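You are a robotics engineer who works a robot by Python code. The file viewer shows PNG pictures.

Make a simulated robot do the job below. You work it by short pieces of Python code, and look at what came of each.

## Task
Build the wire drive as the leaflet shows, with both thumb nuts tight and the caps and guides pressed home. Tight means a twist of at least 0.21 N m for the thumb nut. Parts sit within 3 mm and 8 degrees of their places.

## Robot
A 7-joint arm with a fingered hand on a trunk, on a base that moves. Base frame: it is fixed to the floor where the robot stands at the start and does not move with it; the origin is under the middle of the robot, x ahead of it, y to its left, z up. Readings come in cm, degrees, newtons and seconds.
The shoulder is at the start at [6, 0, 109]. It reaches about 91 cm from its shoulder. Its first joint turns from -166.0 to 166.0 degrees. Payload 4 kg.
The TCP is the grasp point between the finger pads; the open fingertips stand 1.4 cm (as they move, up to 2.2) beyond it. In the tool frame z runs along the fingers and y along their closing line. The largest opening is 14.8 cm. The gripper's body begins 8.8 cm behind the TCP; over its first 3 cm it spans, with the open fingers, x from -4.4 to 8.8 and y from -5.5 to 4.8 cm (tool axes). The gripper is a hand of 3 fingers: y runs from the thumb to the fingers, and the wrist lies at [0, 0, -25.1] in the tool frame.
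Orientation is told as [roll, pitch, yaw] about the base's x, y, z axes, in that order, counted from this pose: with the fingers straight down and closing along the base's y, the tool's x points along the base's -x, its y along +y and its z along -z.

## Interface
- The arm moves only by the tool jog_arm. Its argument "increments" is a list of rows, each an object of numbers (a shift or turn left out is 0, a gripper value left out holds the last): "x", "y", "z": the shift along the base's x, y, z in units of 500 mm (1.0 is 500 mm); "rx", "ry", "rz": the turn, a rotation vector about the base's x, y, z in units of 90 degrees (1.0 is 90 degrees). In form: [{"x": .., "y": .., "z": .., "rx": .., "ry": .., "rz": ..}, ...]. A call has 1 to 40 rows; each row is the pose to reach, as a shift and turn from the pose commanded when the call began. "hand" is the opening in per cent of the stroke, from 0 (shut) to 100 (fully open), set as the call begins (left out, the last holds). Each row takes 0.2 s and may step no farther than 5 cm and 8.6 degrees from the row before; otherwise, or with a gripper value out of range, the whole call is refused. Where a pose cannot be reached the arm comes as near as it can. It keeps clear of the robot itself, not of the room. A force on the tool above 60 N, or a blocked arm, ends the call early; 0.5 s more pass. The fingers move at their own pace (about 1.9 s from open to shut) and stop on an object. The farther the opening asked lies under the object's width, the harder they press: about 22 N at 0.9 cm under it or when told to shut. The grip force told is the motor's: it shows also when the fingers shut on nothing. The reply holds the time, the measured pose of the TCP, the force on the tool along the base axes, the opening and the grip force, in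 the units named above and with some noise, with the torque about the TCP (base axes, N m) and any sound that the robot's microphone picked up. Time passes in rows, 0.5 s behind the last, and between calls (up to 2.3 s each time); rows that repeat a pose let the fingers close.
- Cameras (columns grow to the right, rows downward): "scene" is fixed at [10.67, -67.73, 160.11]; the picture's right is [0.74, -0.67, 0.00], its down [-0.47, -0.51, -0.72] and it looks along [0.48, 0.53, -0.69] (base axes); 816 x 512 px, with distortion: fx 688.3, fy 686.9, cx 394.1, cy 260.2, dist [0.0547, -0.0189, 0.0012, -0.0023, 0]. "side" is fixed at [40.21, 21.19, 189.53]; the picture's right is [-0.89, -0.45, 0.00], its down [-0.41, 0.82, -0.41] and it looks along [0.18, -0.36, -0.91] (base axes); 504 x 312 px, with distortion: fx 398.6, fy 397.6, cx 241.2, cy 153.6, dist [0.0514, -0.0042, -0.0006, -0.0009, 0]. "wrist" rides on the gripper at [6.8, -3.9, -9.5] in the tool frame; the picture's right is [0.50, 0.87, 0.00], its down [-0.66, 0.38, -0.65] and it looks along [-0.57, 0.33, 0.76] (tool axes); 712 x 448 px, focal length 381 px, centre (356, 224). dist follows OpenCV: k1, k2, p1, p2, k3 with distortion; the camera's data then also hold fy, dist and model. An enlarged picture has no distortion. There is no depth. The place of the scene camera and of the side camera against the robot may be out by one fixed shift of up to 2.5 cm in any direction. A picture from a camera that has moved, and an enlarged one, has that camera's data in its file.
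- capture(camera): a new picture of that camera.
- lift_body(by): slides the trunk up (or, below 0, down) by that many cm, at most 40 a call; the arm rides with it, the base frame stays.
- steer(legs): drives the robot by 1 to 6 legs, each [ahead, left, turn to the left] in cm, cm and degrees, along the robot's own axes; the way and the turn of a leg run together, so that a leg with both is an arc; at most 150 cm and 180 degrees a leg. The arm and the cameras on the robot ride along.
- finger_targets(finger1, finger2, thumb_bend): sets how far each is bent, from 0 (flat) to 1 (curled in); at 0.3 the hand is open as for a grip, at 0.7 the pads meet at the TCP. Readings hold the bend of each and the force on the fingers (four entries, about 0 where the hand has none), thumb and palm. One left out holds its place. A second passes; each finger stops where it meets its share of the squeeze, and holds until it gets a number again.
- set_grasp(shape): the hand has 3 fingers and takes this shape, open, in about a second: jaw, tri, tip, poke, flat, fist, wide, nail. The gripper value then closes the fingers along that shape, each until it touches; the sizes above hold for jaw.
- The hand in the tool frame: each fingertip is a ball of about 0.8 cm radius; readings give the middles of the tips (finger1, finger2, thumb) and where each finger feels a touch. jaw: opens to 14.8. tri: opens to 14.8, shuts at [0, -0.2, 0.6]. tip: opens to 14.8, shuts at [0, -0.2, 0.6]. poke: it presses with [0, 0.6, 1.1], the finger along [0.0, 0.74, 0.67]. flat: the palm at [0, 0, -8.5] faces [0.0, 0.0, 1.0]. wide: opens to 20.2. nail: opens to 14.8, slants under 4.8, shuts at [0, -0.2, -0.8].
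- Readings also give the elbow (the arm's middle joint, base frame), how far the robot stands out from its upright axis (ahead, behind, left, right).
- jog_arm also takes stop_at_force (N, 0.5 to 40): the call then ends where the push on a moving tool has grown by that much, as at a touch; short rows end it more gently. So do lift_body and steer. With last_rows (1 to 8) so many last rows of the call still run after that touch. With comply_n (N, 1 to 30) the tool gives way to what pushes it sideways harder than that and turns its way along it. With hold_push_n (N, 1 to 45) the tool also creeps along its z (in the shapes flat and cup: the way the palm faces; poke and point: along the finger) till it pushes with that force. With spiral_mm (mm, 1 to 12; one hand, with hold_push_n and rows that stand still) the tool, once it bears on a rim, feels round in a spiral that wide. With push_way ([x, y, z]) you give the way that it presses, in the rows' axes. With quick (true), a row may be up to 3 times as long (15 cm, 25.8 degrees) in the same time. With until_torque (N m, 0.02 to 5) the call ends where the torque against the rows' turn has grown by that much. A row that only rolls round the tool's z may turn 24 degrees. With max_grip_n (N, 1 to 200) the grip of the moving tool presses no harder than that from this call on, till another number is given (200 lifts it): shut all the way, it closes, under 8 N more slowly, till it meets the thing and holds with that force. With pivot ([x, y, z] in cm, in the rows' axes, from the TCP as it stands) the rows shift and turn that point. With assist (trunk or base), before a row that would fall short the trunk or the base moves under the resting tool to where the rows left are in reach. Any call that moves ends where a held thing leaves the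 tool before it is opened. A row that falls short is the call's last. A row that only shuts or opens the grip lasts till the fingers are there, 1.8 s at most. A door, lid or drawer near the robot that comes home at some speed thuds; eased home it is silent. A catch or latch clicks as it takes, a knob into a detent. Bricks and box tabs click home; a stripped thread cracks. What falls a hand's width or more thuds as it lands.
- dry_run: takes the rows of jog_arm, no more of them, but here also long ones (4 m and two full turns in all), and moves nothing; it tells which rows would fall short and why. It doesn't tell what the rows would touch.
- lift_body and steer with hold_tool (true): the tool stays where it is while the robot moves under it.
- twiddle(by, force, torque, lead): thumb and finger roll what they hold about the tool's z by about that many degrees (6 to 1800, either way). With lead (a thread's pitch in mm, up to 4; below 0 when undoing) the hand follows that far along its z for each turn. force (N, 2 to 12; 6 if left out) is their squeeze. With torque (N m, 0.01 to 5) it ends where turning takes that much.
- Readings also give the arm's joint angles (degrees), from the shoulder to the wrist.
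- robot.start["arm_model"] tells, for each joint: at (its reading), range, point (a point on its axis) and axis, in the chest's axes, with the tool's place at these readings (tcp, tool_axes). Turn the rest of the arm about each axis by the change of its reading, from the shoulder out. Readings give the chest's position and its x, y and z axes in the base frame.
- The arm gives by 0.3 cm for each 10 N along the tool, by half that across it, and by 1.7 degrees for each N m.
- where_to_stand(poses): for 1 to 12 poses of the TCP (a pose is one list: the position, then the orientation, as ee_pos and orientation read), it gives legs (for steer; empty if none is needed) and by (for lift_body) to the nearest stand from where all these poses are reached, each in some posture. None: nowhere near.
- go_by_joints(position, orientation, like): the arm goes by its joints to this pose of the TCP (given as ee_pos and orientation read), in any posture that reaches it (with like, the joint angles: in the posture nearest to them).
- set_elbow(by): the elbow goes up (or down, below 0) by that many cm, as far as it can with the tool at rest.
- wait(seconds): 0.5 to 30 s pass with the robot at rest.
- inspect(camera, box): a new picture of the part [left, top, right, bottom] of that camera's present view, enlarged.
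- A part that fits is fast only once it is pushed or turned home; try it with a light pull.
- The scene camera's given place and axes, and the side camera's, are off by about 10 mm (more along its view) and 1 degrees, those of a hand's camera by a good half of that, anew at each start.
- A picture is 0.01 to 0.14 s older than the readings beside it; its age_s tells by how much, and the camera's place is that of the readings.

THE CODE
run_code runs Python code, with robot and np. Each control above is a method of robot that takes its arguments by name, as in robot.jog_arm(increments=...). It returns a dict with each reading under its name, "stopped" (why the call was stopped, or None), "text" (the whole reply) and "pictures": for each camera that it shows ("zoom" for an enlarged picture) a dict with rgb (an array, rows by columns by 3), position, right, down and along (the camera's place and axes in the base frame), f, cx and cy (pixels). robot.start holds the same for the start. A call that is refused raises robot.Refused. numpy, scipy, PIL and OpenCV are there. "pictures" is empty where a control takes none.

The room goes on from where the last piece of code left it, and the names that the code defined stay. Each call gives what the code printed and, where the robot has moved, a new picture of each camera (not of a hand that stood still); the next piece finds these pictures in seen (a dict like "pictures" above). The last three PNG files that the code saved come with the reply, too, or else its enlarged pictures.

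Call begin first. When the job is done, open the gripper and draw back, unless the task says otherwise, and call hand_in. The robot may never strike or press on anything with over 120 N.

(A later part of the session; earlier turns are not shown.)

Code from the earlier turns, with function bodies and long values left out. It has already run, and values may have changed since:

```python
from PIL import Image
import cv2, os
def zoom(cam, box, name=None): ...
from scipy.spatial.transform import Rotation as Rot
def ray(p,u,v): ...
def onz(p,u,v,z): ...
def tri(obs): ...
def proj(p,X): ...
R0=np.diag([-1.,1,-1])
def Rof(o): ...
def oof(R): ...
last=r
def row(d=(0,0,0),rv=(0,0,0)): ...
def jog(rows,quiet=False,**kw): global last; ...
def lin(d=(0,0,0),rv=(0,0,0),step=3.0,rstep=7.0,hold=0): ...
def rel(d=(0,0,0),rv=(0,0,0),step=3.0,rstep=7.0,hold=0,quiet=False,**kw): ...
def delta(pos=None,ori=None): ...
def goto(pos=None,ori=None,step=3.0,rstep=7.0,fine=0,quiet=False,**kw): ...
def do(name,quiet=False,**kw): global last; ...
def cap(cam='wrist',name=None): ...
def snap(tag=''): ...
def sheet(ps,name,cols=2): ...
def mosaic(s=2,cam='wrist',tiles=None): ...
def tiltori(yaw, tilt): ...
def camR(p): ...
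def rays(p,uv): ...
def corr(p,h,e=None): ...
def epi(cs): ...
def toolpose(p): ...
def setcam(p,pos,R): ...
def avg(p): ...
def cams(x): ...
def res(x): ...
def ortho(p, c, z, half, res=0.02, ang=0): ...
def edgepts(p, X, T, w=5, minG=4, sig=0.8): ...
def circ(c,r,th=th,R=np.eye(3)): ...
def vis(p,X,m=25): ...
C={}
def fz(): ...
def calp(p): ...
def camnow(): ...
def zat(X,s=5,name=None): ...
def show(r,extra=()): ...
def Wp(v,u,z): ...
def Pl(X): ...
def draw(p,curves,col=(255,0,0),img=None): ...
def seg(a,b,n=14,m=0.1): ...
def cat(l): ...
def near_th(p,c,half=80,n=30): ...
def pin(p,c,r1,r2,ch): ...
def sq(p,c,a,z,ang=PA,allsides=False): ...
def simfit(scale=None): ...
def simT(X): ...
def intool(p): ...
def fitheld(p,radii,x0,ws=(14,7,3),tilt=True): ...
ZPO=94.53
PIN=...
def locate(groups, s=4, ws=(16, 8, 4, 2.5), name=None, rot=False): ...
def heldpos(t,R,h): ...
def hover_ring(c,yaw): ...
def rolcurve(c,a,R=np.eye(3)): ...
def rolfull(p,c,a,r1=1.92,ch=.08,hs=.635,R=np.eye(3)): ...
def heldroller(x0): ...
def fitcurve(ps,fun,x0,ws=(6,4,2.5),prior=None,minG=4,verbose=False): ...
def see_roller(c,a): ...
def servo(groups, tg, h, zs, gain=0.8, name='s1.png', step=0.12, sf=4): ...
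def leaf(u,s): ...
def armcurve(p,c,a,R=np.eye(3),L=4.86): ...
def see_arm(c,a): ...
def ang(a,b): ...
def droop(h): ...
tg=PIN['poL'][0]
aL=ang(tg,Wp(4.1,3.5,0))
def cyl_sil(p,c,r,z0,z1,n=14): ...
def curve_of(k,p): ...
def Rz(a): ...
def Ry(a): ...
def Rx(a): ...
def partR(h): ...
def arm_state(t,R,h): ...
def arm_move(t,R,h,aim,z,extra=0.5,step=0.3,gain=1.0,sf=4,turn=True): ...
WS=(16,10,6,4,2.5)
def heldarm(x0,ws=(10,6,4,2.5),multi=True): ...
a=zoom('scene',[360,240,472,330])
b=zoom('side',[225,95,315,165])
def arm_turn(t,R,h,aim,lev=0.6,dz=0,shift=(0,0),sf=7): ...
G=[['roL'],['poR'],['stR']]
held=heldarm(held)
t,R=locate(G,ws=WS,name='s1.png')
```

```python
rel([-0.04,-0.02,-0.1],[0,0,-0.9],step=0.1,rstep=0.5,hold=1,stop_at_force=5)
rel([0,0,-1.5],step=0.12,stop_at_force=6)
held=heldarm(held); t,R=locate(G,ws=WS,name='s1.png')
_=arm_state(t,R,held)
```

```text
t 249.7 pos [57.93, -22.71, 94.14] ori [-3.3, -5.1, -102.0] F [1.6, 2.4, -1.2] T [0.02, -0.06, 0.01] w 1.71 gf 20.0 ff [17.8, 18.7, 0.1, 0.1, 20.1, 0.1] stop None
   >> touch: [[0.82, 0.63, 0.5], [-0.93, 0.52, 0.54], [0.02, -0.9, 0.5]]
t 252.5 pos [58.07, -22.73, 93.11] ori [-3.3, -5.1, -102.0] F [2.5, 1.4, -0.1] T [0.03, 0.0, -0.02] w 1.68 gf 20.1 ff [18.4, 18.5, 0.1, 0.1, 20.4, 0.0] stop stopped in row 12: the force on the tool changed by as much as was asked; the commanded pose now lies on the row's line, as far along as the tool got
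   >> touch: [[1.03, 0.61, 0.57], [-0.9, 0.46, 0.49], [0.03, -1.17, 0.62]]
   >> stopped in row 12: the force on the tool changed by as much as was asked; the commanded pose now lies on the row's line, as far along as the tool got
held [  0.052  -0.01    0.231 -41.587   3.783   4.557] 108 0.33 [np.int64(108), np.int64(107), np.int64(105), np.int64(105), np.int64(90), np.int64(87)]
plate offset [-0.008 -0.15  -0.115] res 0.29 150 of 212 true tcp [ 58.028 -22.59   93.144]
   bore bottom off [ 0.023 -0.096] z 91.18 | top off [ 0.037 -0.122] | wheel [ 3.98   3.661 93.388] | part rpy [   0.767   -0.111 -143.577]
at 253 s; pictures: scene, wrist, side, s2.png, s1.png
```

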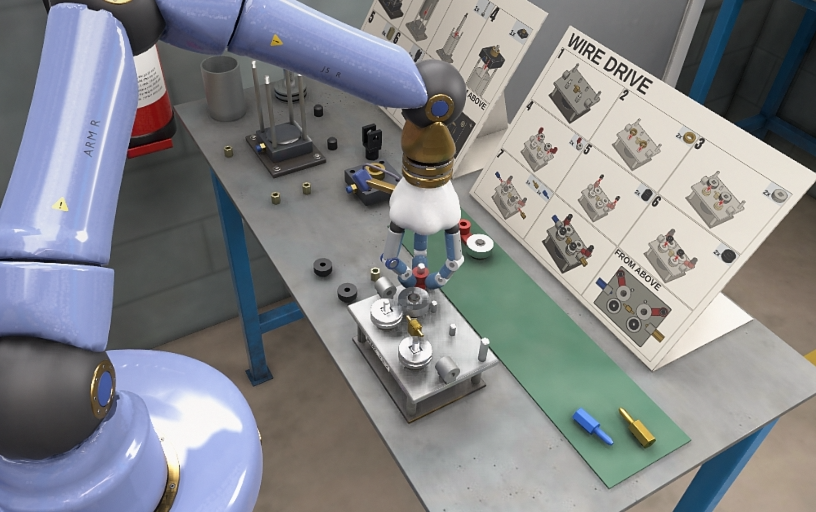

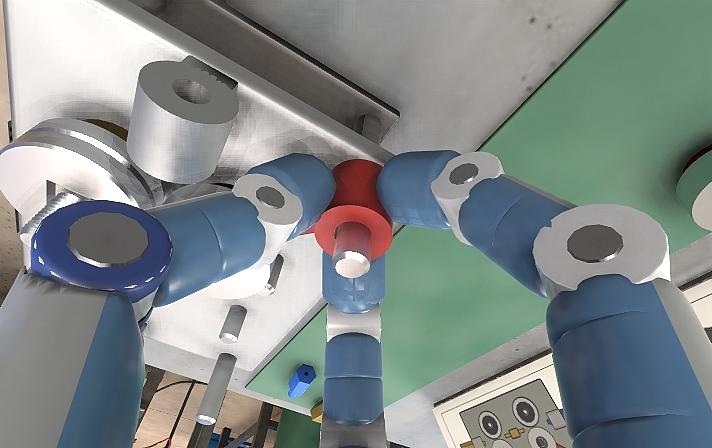

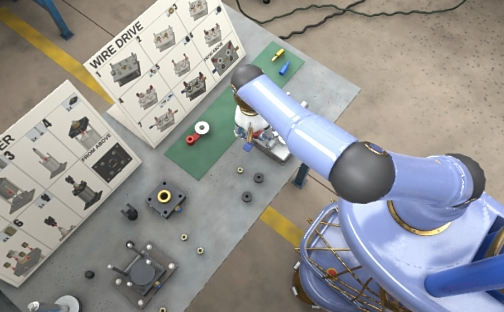

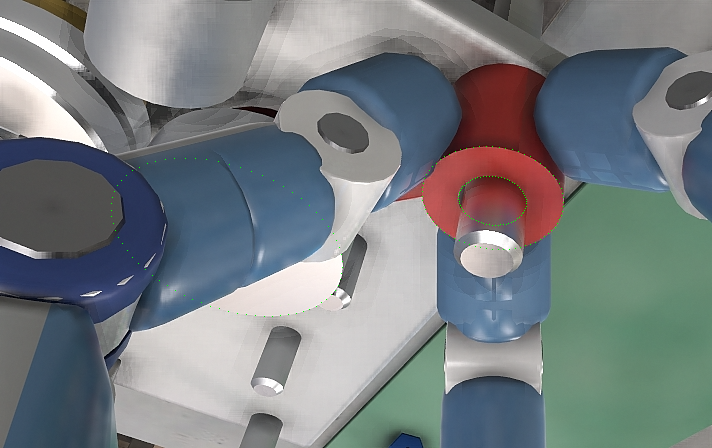

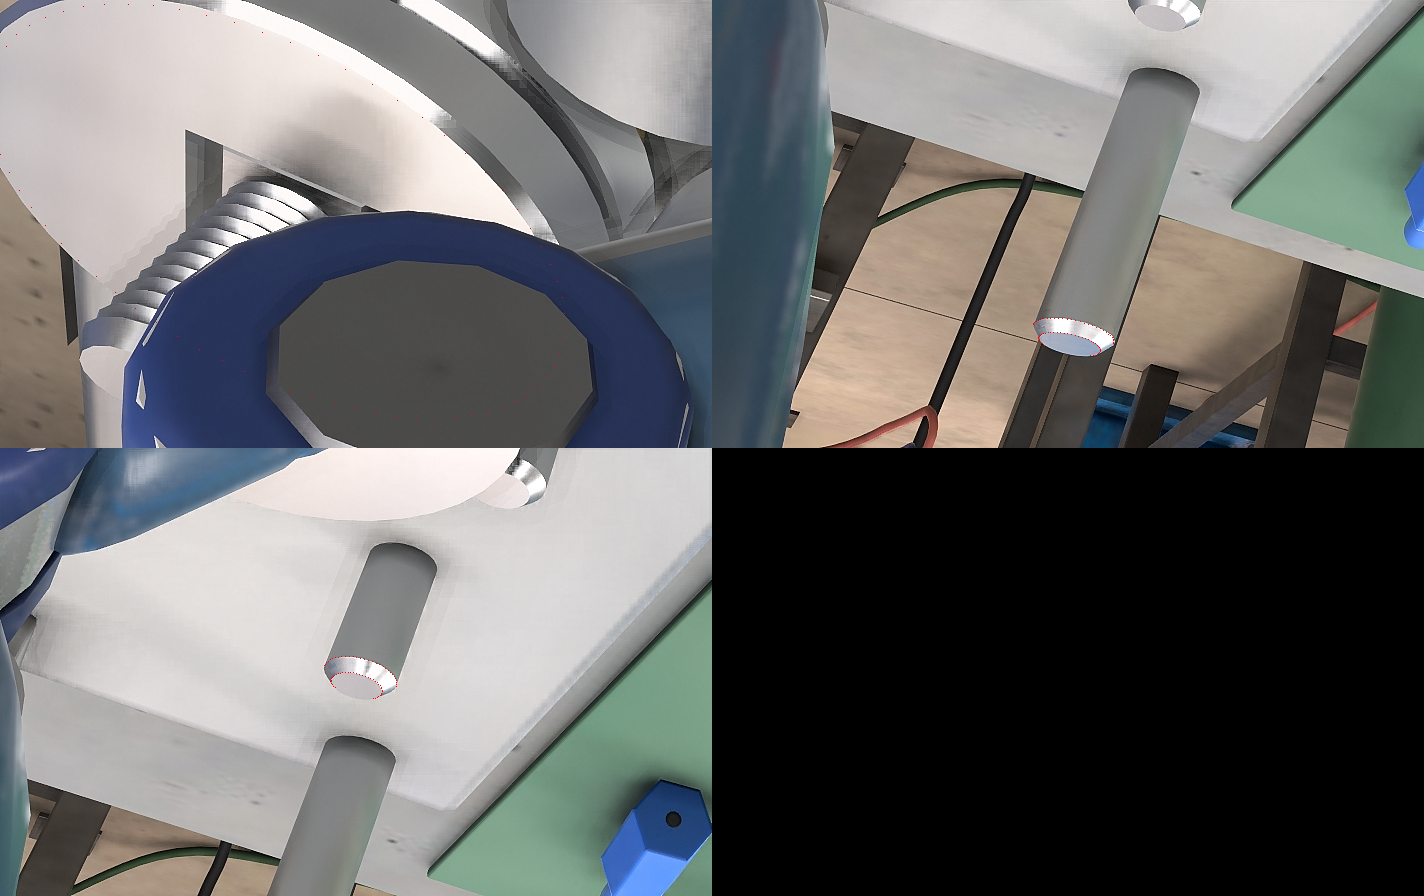

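```python
rel(hold=5,hand=21)
rel([0,0,6],step=1,stop_at_force=4)
c=C['hub1']; a=ang(c,C['wh1']); yaw=a+30
goto([c[0]-3,c[1]-1,99.5],[0,0,yaw],hand=24,quiet=True)
goto([c[0],c[1],90],[0,0,yaw],step=1.5,stop_at_force=5); print(last['joint angles'],last['elbow'])
x,p=see_arm(c,a); d=x[:3]-p['t']
rel([d[0],d[1],d[2]+0.6],step=0.4,hold=1,stop_at_force=3.5)
x,p=see_arm(c,a); d=x[:3]-p['t']; print(d)
zoom('scene',[350,255,490,375],'s1.png');
```

```text
t 254.7 pos [57.89, -22.75, 93.05] ori [-3.5, -5.2, -101.9] F [0.71, 0.39, 0.18] T [0.02, -0.02, 0.0] w 3.09 gf 0.0 ff [0.0, 0.1, 0.1, 0.0, 0.0, 0.1] stop None
t 257.6 pos [57.89, -22.61, 99.26] ori [-3.3, -5.3, -101.9] F [-0.1, -0.4, 0.7] T [-0.02, 0.01, -0.02] w 3.09 gf 0.1 ff [0.0, 0.0, 0.1, 0.0, 0.1, 0.0] stop None
t 263.8 pos [74.89, -15.0, 89.71] ori [-0.1, 0.1, -75.3] F [0.6, 0.0, 0.1] T [-0.01, 0.05, -0.02] w 3.57 gf 0.1 ff [0.0, 0.0, 0.0, 0.0, 0.1, 0.0] stop None
[-39.9, 66.9, -50.0, 53.6, 46.6, 76.2, -26.8] [43.08, -10.99, 120.2]
arm [  74.748  -15.269   87.372 -105.158] 0.24 183 [ 74.807 -14.993  89.668]
t 265.2 pos [74.77, -15.25, 88.2] ori [-0.1, 0.3, -75.1] F [0.2, 1.0, 0.4] T [-0.01, 0.01, 0.0] w 3.57 gf 0.1 ff [0.1, 0.0, 0.0, 0.0, 0.0, 0.0] stop None
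arm [  74.73   -15.246   87.598 -105.141] 0.26 192 [ 74.689 -15.177  88.265]
[ 0.041 -0.069 -0.667]
at 265 s; pictures: scene, wrist, side, s2.png, s1.png
```

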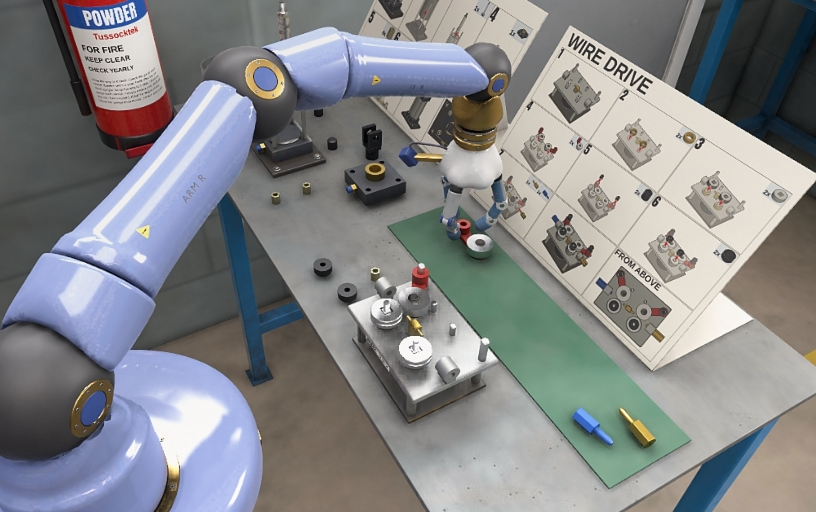

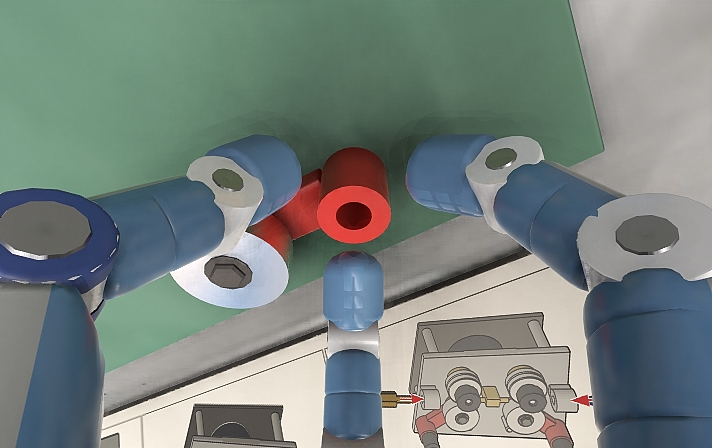

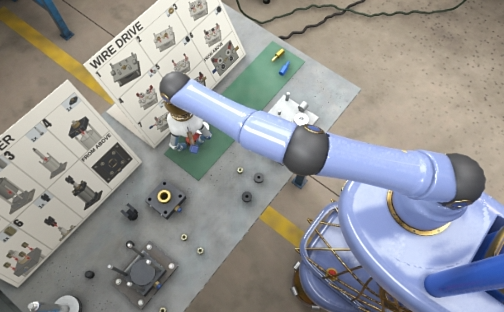

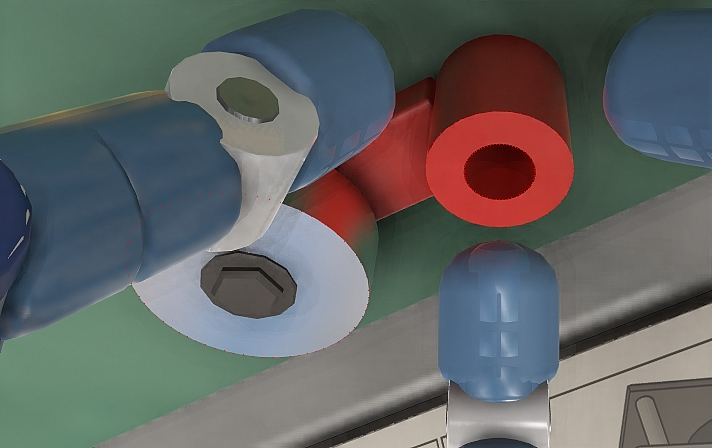

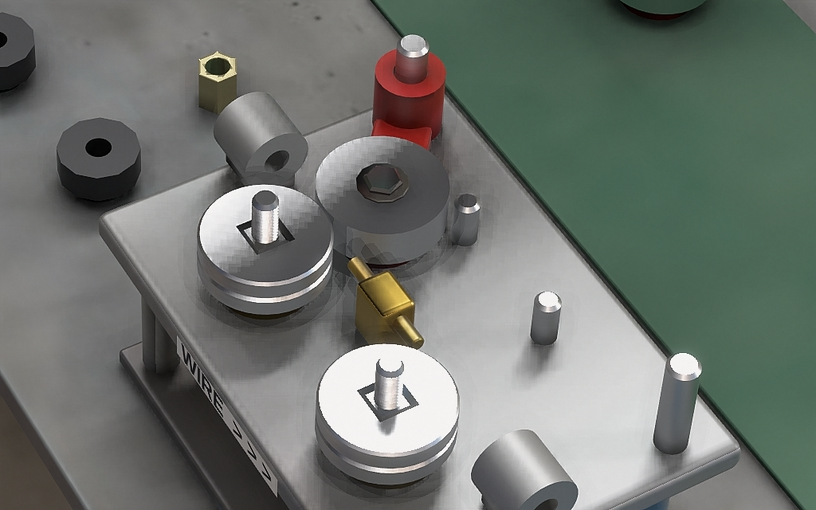

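```python
rel([d[0],d[1],d[2]-0.1],step=0.15,hold=1,stop_at_force=3.5)
r=rel(hold=8,hand=0,max_grip_n=17); print(r['fingertips'])
r=rel([0,0,1.0],step=0.25,hold=1)
held=heldarm([0,0,0.1,-30,0,0],multi=False,ws=(14,8,5,3,2))
rel([-3,0,11.5],step=2.5,quiet=True)
tg=PIN['poR'][0]; aR=ang(tg,Wp(4.1,-3.5,0)); yaw=aR-held[3]; print(aR,yaw)
goto([tg[0]+1,tg[1],99.5],[0,0,yaw],step=2.5,rstep=6,quiet=True)
goto([tg[0],tg[1],98.3],[0,0,yaw],step=0.6); print(last['joint angles'])
held=heldarm(held); print(droop(held))
t,R=locate([['poR'],['pbR'],['shR'],['stR']],ws=WS,name='s1.png')
_=arm_state(t,R,held)
```

```text
t 266.8 pos [74.72, -15.36, 87.41] ori [-0.1, 0.2, -75.1] F [-0.1, 0.1, 0.6] T [0.01, 0.02, 0.01] w 3.57 gf 0.1 ff [0.0, 0.0, 0.0, 0.0, 0.1, 0.1] stop None
t 269.7 pos [74.74, -15.37, 87.38] ori [-0.1, 0.2, -75.1] F [-0.1, -0.24, 0.06] T [0.07, -0.02, 0.03] w 1.69 gf 16.6 ff [15.5, 13.3, 0.0, 0.0, 13.9, 0.0] stop None
   >> touch: [[1.04, 0.69, 0.57], [-0.93, 0.6, 0.62], [0.07, -0.99, 0.54]]
[[1.61, 0.92, 0.62], [-1.32, 0.75, 0.44], [0.0, -1.5, 0.45]]
t 271.2 pos [74.81, -15.41, 88.57] ori [0.0, 0.3, -75.1] F [-0.9, 0.1, -1.1] T [0.06, -0.03, 0.01] w 1.71 gf 16.9 ff [16.6, 14.5, 0.1, 0.0, 14.2, 0.0] stop None
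   >> touch: [[1.06, 0.65, 0.51], [-0.96, 0.56, 0.56], [0.11, -1.08, 0.55]]
held [ -0.121   0.109   0.148 -31.161   0.937   1.29 ] 174 0.25 [np.int64(174)]
118.14435274661805 149.30556341391588
t 279.2 pos [55.02, -36.97, 98.4] ori [-0.1, -0.1, 149.8] F [0.4, 0.0, -1.3] T [-0.01, -0.03, -0.02] w 1.64 gf 17.4 ff [18.7, 16.0, 0.0, 0.0, 11.1, 0.0] stop None
   >> touch: [[1.08, 0.8, 0.63], [-0.87, 0.68, 0.55], [0.08, -0.89, 0.51]]
[-48.6, 54.8, -85.1, 104.7, 56.5, 77.8, 57.2]
held [ -0.081   0.126   0.139 -32.456   3.108   3.183] 166 0.27 [np.int64(166), np.int64(166), np.int64(166), np.int64(166), np.int64(165), np.int64(142)]
(np.float64(4.354057380747353), np.float64(0.9142139145486072))
plate offset [-0.103 -0.032  0.017] res 0.58 192 of 268 true tcp [ 55.115 -36.973  98.364]
   bore bottom off [-0.164  0.468] z 96.31 | top off [-0.12   0.307] | wheel [ 4.343 -3.741 98.143] | part rpy [  0.905   4.242 117.341]
at 279 s; pictures: scene, wrist, side, s2.png, s1.png
```

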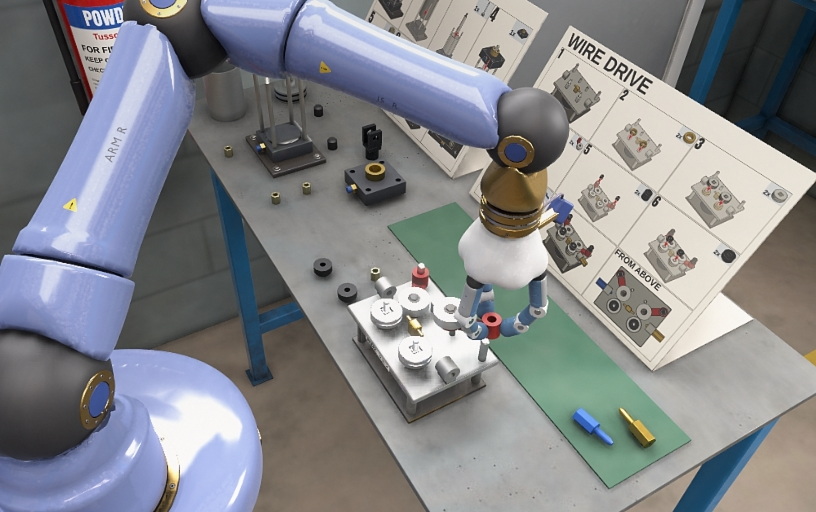

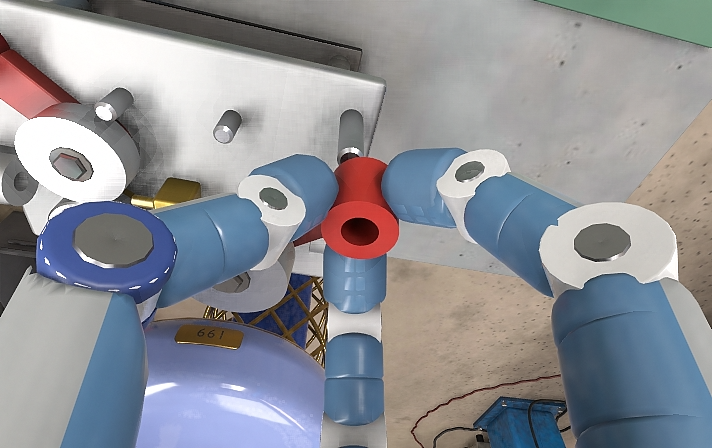

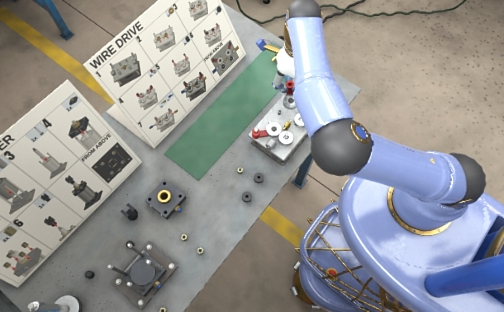

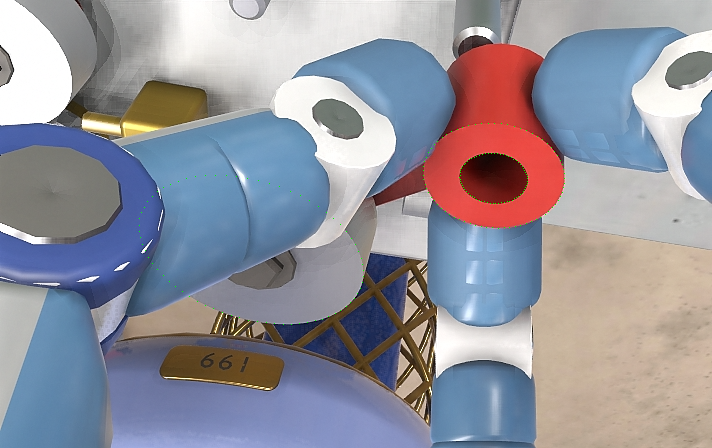

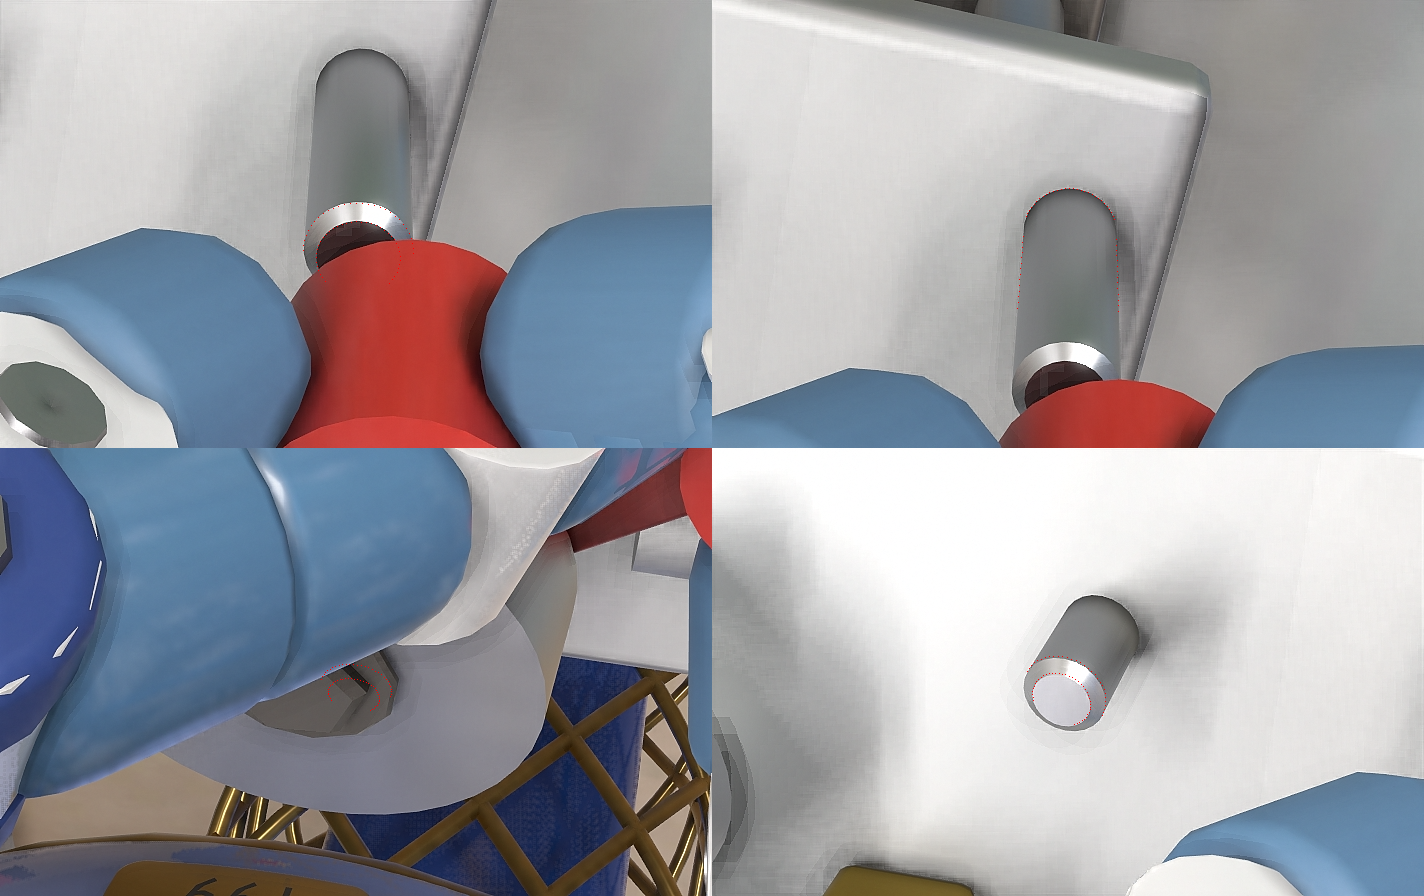

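```python
G=[['pbR'],['stR'],['stL']]
arm_move(t,R,held,aR,95.3,extra=0.7,step=0.25)
held=heldarm(held); t,R=locate(G,ws=WS)
arm_move(t,R,held,aR,94.95,step=0.1,gain=0.8,turn=False)
t,R=locate(G,ws=WS)
arm_move(t,R,held,aR,94.7,step=0.1,gain=0.7,turn=False)
held=heldarm(held); t,R=locate(G,ws=WS,name='s1.png')
_=arm_state(t,R,held)
```

```text
bore bottom off [-0.164  0.468] z 96.31 | top off [-0.12   0.307] | wheel [ 4.343 -3.741 98.143] | part rpy [  0.905   4.242 117.341]
t 280.9 pos [55.0, -36.59, 97.41] ori [-3.7, -3.7, 150.5] F [0.1, 0.3, -1.2] T [-0.07, -0.03, 0.01] w 1.57 gf 17.5 ff [19.0, 16.5, 0.0, 0.1, 11.0, 0.1] stop None
   >> touch: [[1.06, 0.8, 0.6], [-0.89, 0.71, 0.51], [0.15, -0.94, 0.54]]
held [ -0.062   0.148   0.11  -32.904   3.967   3.099] 161 0.32 [np.int64(161), np.int64(160), np.int64(160), np.int64(160), np.int64(158), np.int64(133)]
plate offset [ 0.017 -0.04   0.078] res 0.23 175 of 198 true tcp [ 54.998 -36.595  97.367]
   bore bottom off [ 0.046 -0.054] z 95.26 | top off [ 0.02  -0.052] | wheel [ 4.11  -3.418 97.494] | part rpy [  0.579  -0.363 117.507]
t 282.4 pos [54.96, -36.74, 97.23] ori [-3.7, -3.7, 150.5] F [0.4, 0.7, -1.6] T [-0.06, -0.02, 0.02] w 1.57 gf 17.1 ff [19.4, 16.5, 0.0, 0.0, 11.3, 0.1] stop None
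   >> touch: [[1.12, 0.79, 0.54], [-0.92, 0.66, 0.51], [0.13, -0.92, 0.47]]
plate offset [-0.046 -0.07   0.012] res 0.24 179 of 198 true tcp [ 55.019 -36.757  97.176]
   bore bottom off [0.025 0.109] z 95.07 | top off [-0.    0.11] | wheel [ 4.161 -3.575 97.3  ] | part rpy [  0.57   -0.322 117.57 ]
t 283.9 pos [54.91, -36.65, 96.84] ori [-3.7, -3.7, 150.5] F [0.0, 0.1, -0.8] T [-0.04, 0.0, 0.0] w 1.67 gf 16.8 ff [18.6, 16.2, 0.0, 0.0, 10.5, 0.0] stop None
   >> touch: [[1.01, 0.82, 0.63], [-0.9, 0.7, 0.52], [0.05, -0.91, 0.47]]
held [ -0.067   0.14    0.128 -33.104   3.193   3.178] 163 0.33 [np.int64(163), np.int64(162), np.int64(162), np.int64(162), np.int64(162), np.int64(162)]
plate offset [-0.024  0.002  0.047] res 0.23 180 of 198 true tcp [ 54.957 -36.631  96.871]
   bore bottom off [ 0.062 -0.047] z 94.78 | top off [ 0.052 -0.018] | wheel [ 4.102 -3.445 97.051] | part rpy [ -0.107  -0.783 117.264]
at 284 s; pictures: scene, wrist, side, s2.png, s1.png
```

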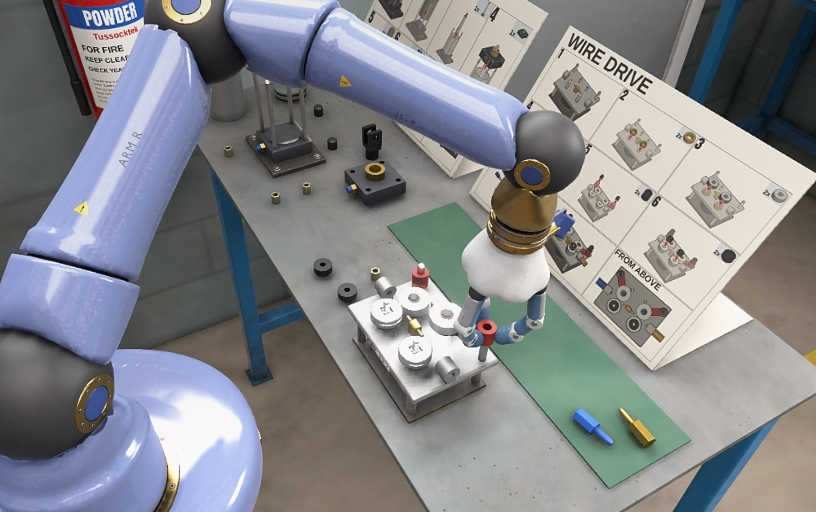

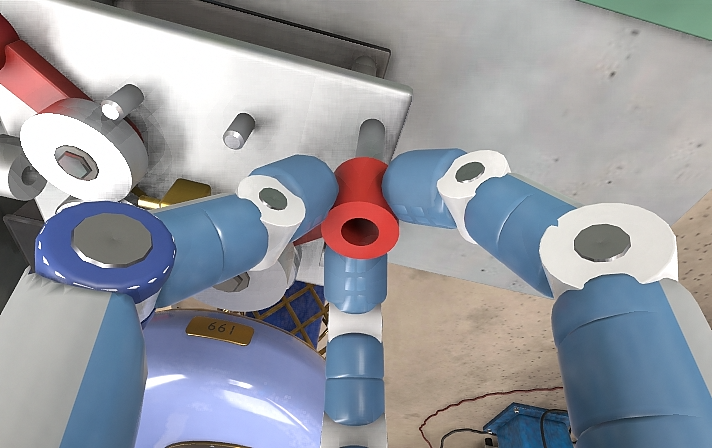

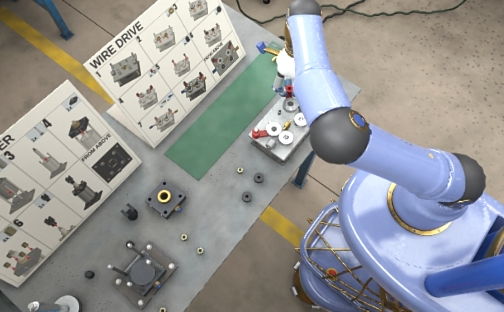

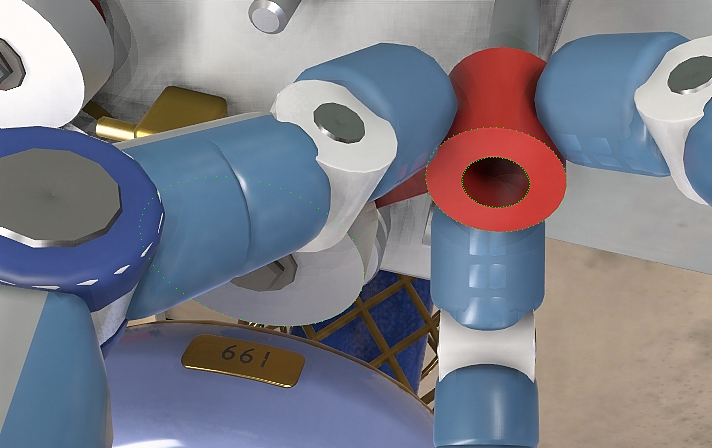

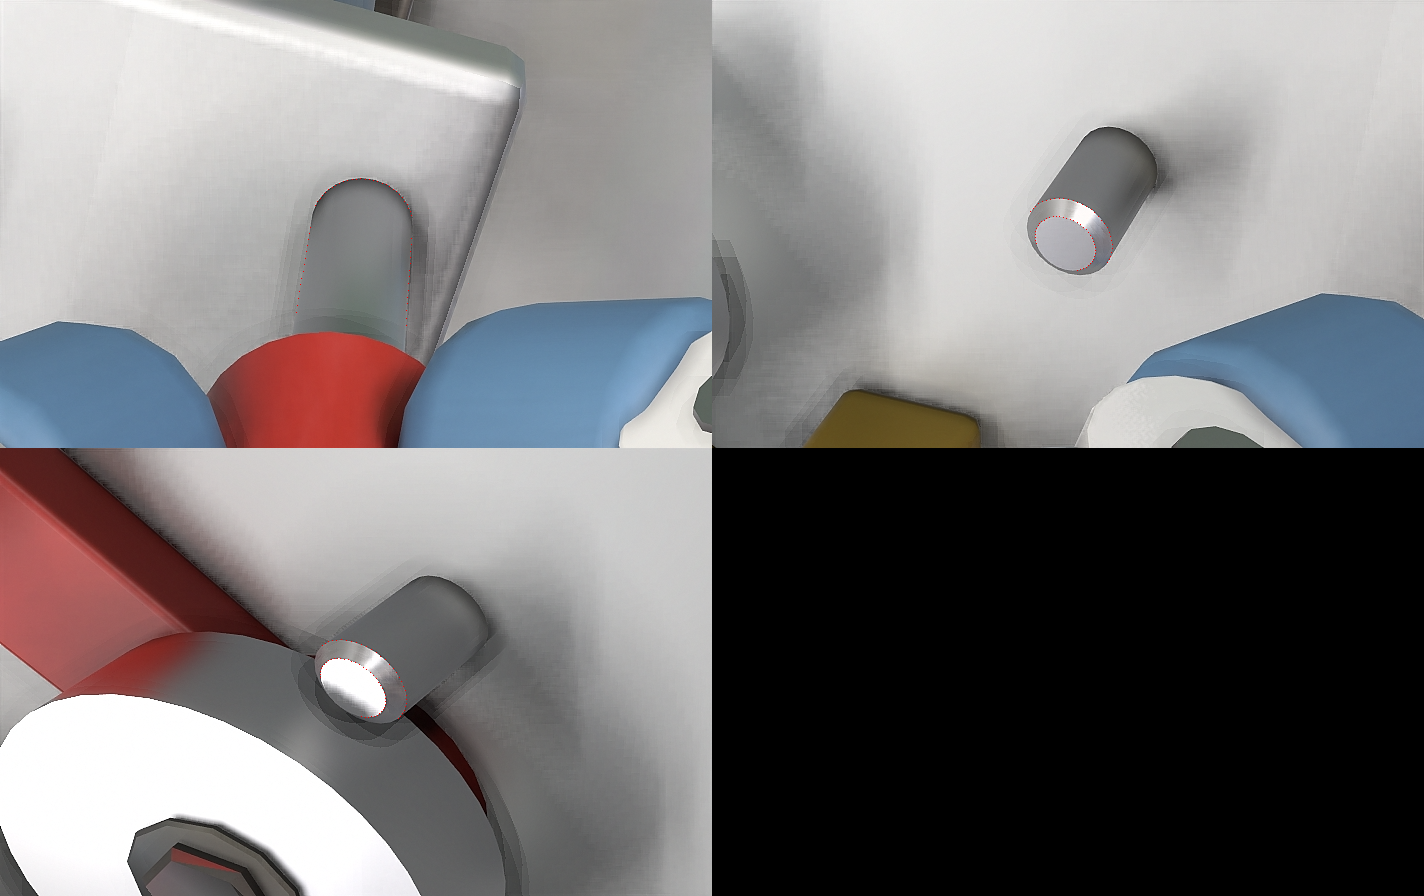

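```python
arm_move(t,R,held,aR,94.3,step=0.1,gain=0.5,turn=False,sf=5)
rel([0,0,-1.25],step=0.15,hold=1,stop_at_force=6)
held=heldarm(held); t,R=locate(G,ws=WS,name='s1.png')
_=arm_state(t,R,held)
```

```text
bore bottom off [ 0.062 -0.047] z 94.78 | top off [ 0.052 -0.018] | wheel [ 4.102 -3.445 97.051] | part rpy [ -0.107  -0.783 117.264]
t 285.6 pos [54.98, -36.67, 96.3] ori [-3.7, -3.7, 150.5] F [0.3, 0.5, -1.5] T [-0.02, -0.01, 0.01] w 1.69 gf 17.2 ff [19.0, 16.3, 0.0, 0.0, 10.3, 0.0] stop None
   >> touch: [[1.09, 0.81, 0.6], [-0.9, 0.65, 0.55], [0.04, -0.97, 0.51]]
t 288.1 pos [55.04, -36.64, 95.15] ori [-3.7, -3.7, 150.5] F [-0.8, -1.0, -1.3] T [-0.09, 0.0, -0.02] w 1.66 gf 17.3 ff [17.1, 15.2, 0.0, 0.0, 12.0, 0.0] stop None
   >> touch: [[0.98, 0.86, 0.57], [-0.78, 0.86, 0.53], [0.13, -0.9, 0.54]]
held [ -0.012   0.064   0.114 -35.914   5.176   4.89 ] 146 0.3 [np.int64(146), np.int64(146), np.int64(146), np.int64(145), np.int64(145), np.int64(129)]
plate offset [0.003 0.019 0.128] res 0.21 166 of 198 true tcp [ 55.053 -36.68   95.033]
   bore bottom off [-0.043  0.008] z 92.94 | top off [-0.032 -0.063] | wheel [ 4.362 -3.239 94.989] | part rpy [  0.517   1.798 114.482]
at 288 s; pictures: scene, wrist, side, s2.png, s1.png
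```

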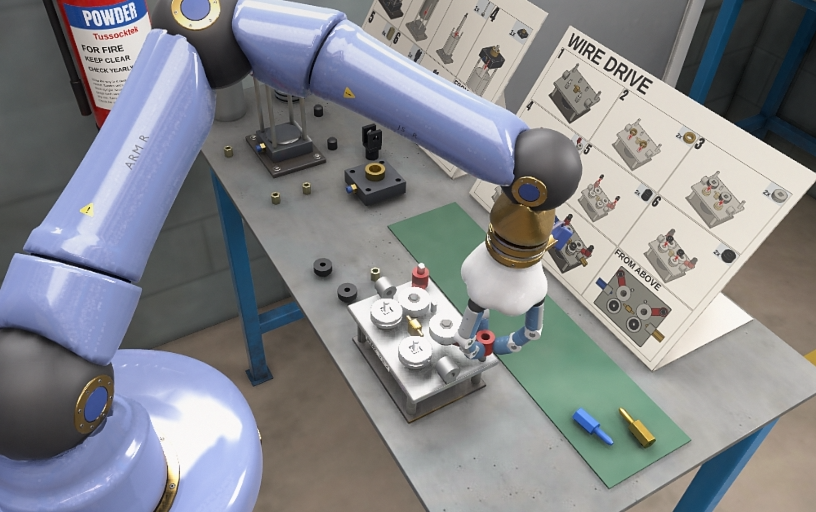

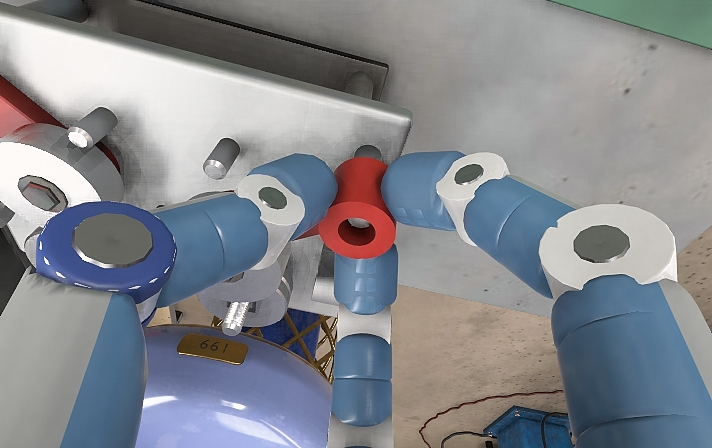

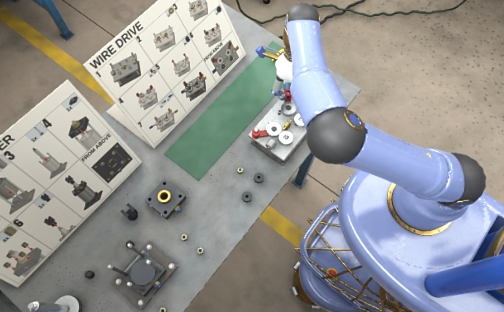

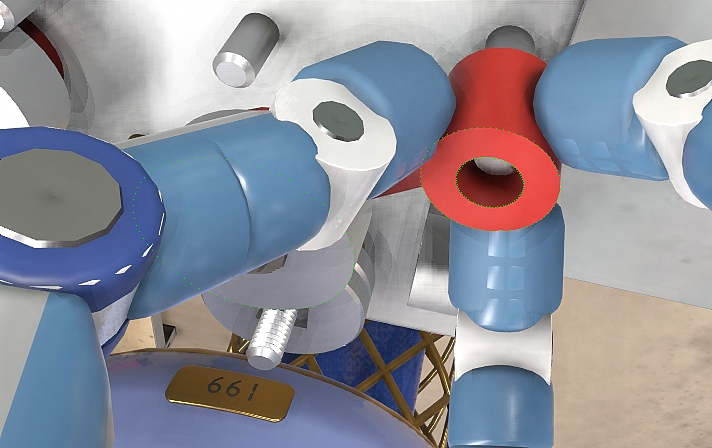

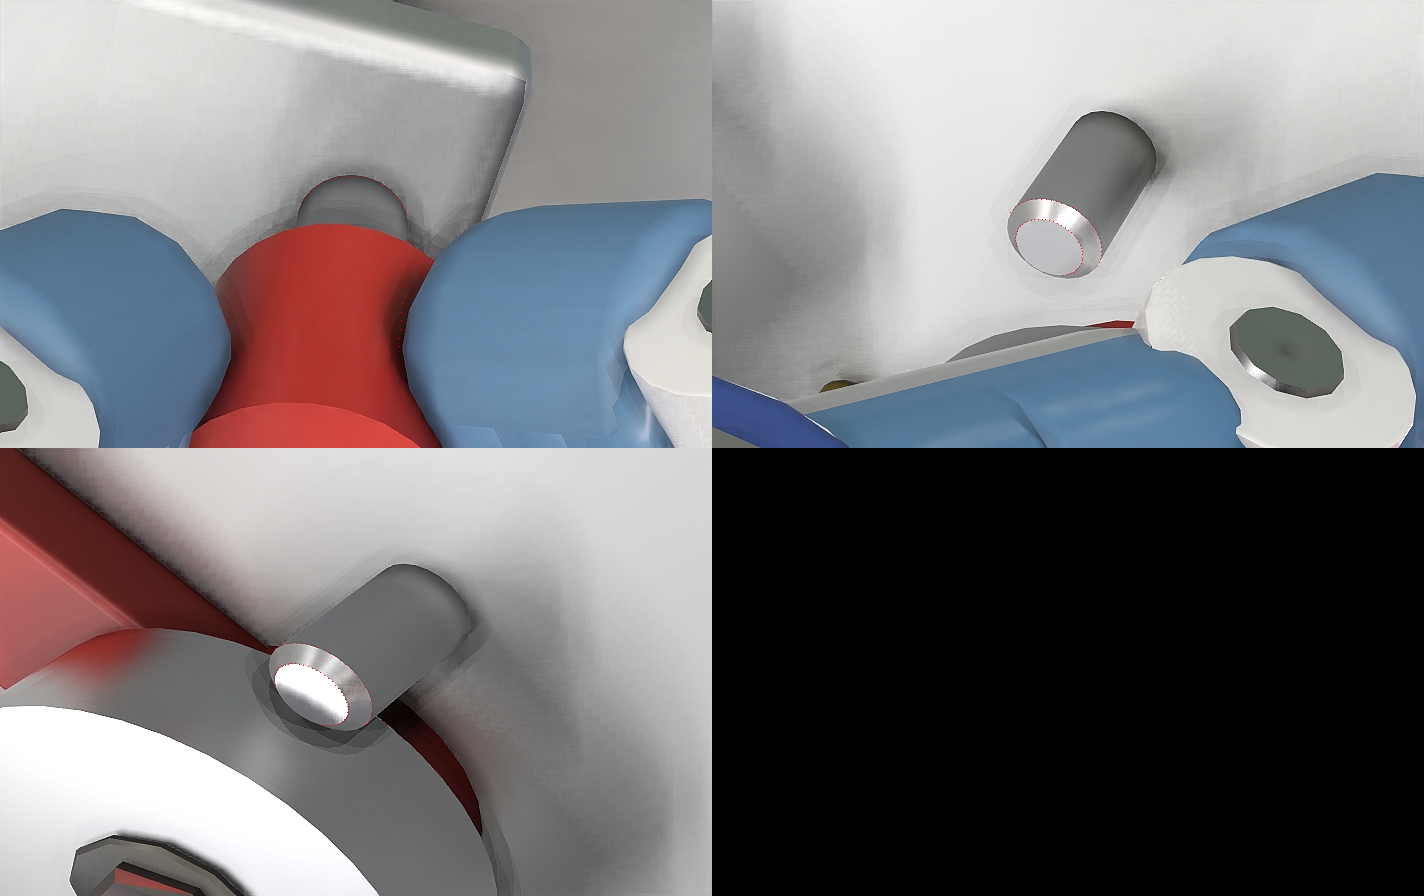

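```python
arm_turn(t,R,held,aR-0.6,lev=0.5)
rel([0,0,-0.6],step=0.12,hold=1,stop_at_force=5)
G=[['stR'],['stL'],['pbR']]
held=heldarm(held); t,R=locate(G,ws=WS,name='s1.png')
_=arm_state(t,R,held)
```

```text
bore bottom off [-0.043  0.008] z 92.94 | top off [-0.032 -0.063] | wheel [ 4.362 -3.239 94.989] | part rpy [  0.517   1.798 114.482]
t 289.4 pos [55.02, -36.61, 95.14] ori [-4.2, -4.2, 153.5] F [0.1, -2.6, -0.6] T [-0.06, -0.03, 0.02] w 1.73 gf 17.8 ff [16.6, 16.1, 0.1, 0.0, 12.9, 0.0] stop None
   >> touch: [[0.87, 0.76, 0.43], [-0.88, 0.69, 0.49], [0.01, -0.99, 0.51]]
t 291.1 pos [54.92, -36.67, 94.6] ori [-4.1, -4.3, 153.4] F [0.5, -4.1, -0.8] T [-0.06, 0.02, 0.02] w 1.74 gf 16.8 ff [16.8, 16.1, 0.0, 0.0, 14.5, 0.0] stop None
   >> touch: [[0.97, 0.85, 0.43], [-0.9, 0.69, 0.5], [0.07, -0.98, 0.52]]
held [  0.045   0.045   0.144 -41.629   5.042   5.837] 135 0.39 [np.int64(135), np.int64(135), np.int64(127), np.int64(122), np.int64(121), np.int64(119)]
plate offset [-0.073  0.081  0.053] res 0.26 172 of 198 true tcp [ 55.043 -36.73   94.519]
   bore bottom off [-0.024  0.009] z 92.46 | top off [ 0.014 -0.051] | wheel [ 4.518 -3.12  94.507] | part rpy [ -0.349   1.832 111.607]
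at 291 s; pictures: scene, wrist, side, s2.png, s1.png
```

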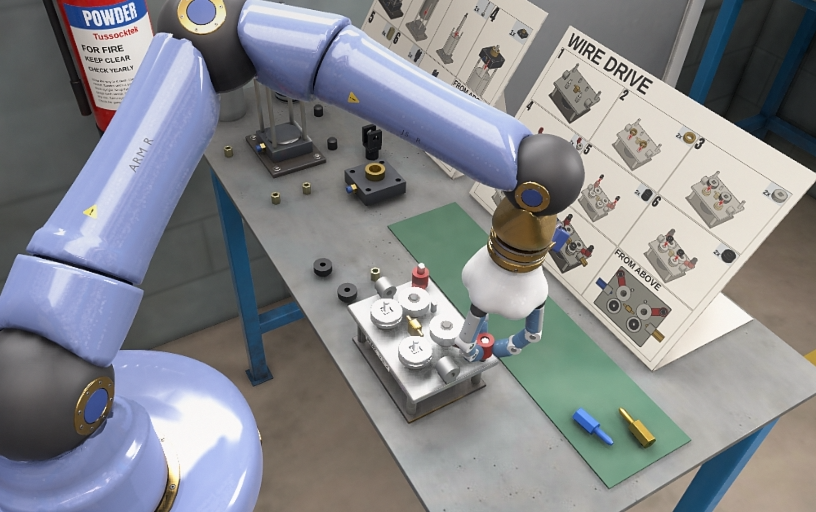

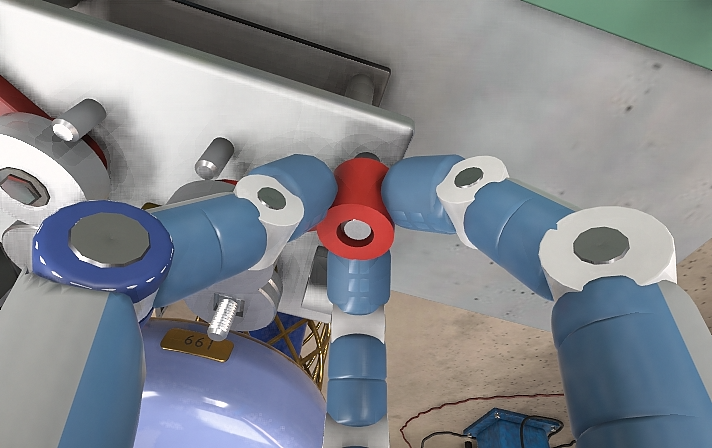

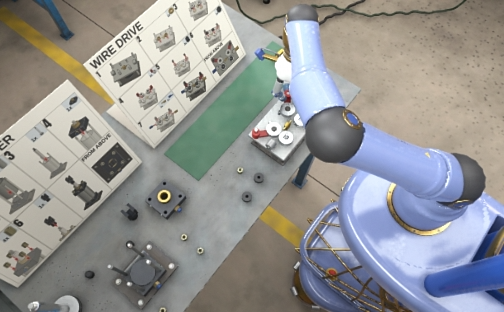

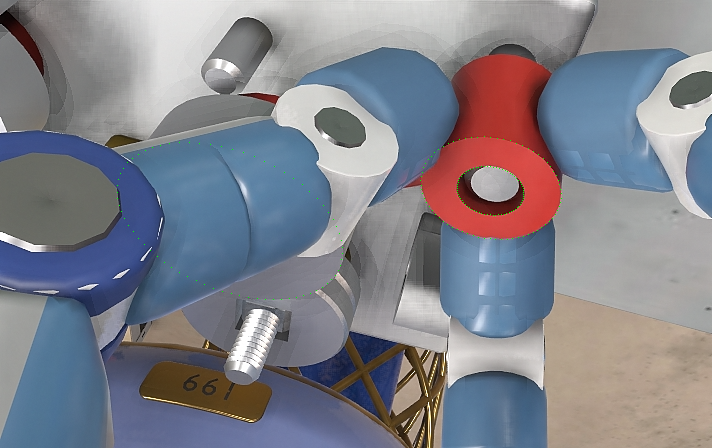

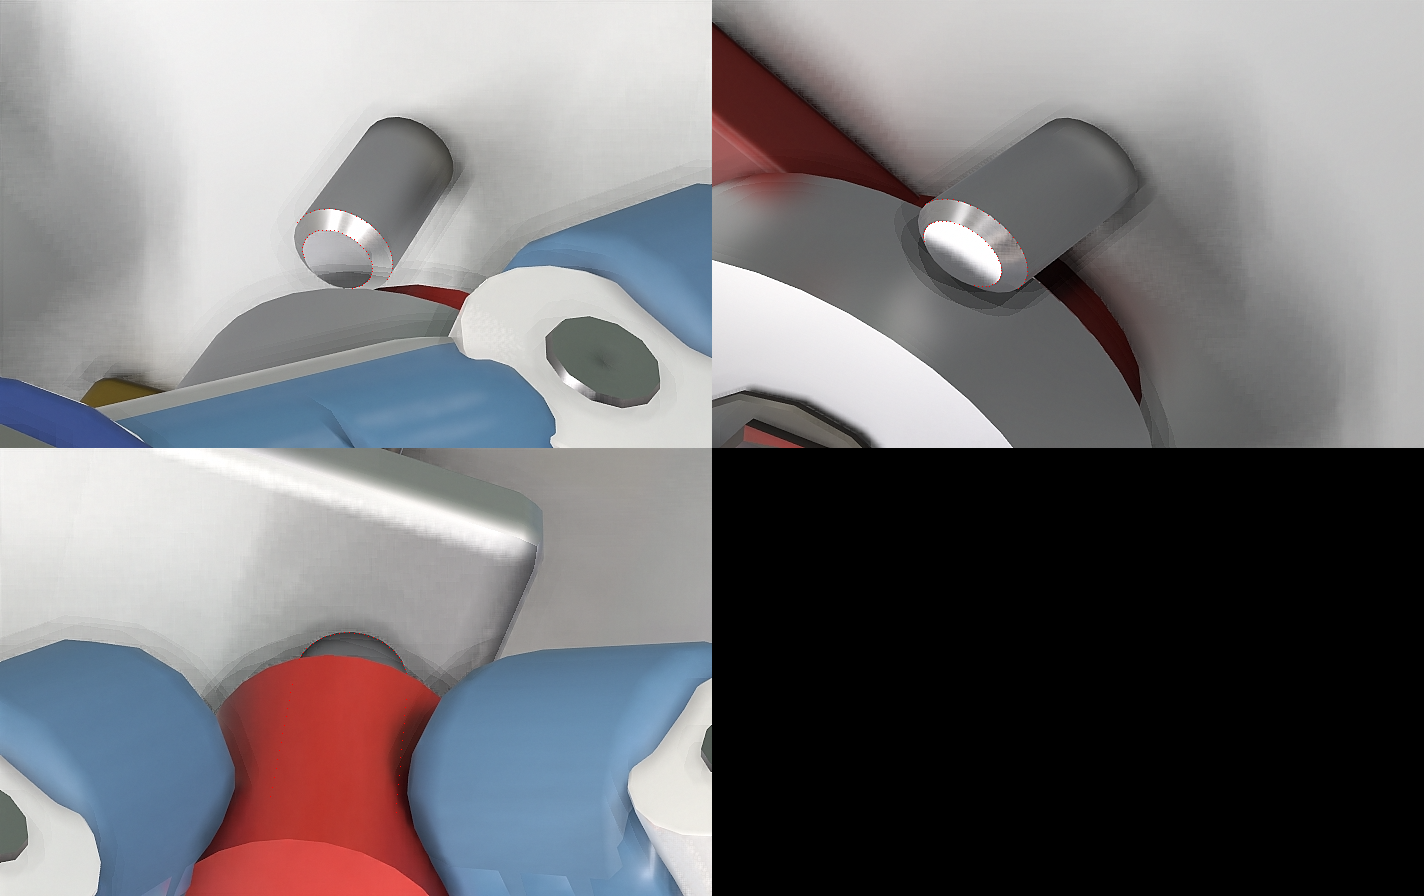

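```python
arm_turn(t,R,held,aR+0.6,lev=0.2,shift=(0,-0.06),dz=-0.1)
held=heldarm(held); t,R=locate(G,ws=WS,name='s1.png')
_=arm_state(t,R,held)
```

```text
bore bottom off [-0.024  0.009] z 92.46 | top off [ 0.014 -0.051] | wheel [ 4.518 -3.12  94.507] | part rpy [ -0.349   1.832 111.607]
t 293.0 pos [55.16, -36.81, 94.55] ori [-4.8, -4.7, 160.5] F [-0.7, -3.0, -0.8] T [-0.05, -0.01, 0.04] w 1.76 gf 17.2 ff [15.8, 16.0, 0.0, 0.0, 15.6, 0.1] stop None
   >> touch: [[0.87, 0.67, 0.51], [-0.91, 0.68, 0.54], [-0.03, -0.96, 0.52]]
held [  0.059   0.007   0.124 -41.807   5.194   5.717] 134 0.34 [np.int64(134), np.int64(133), np.int64(117), np.int64(113), np.int64(109), np.int64(108)]
plate offset [ 0.041 -0.039  0.102] res 0.25 159 of 198 true tcp [ 55.056 -36.764  94.401]
   bore bottom off [-0.034 -0.023] z 92.33 | top off [-0.003 -0.051] | wheel [ 4.073 -3.466 94.441] | part rpy [ -0.375   1.025 118.44 ]
at 293 s; pictures: scene, wrist, side, s2.png, s1.png
```

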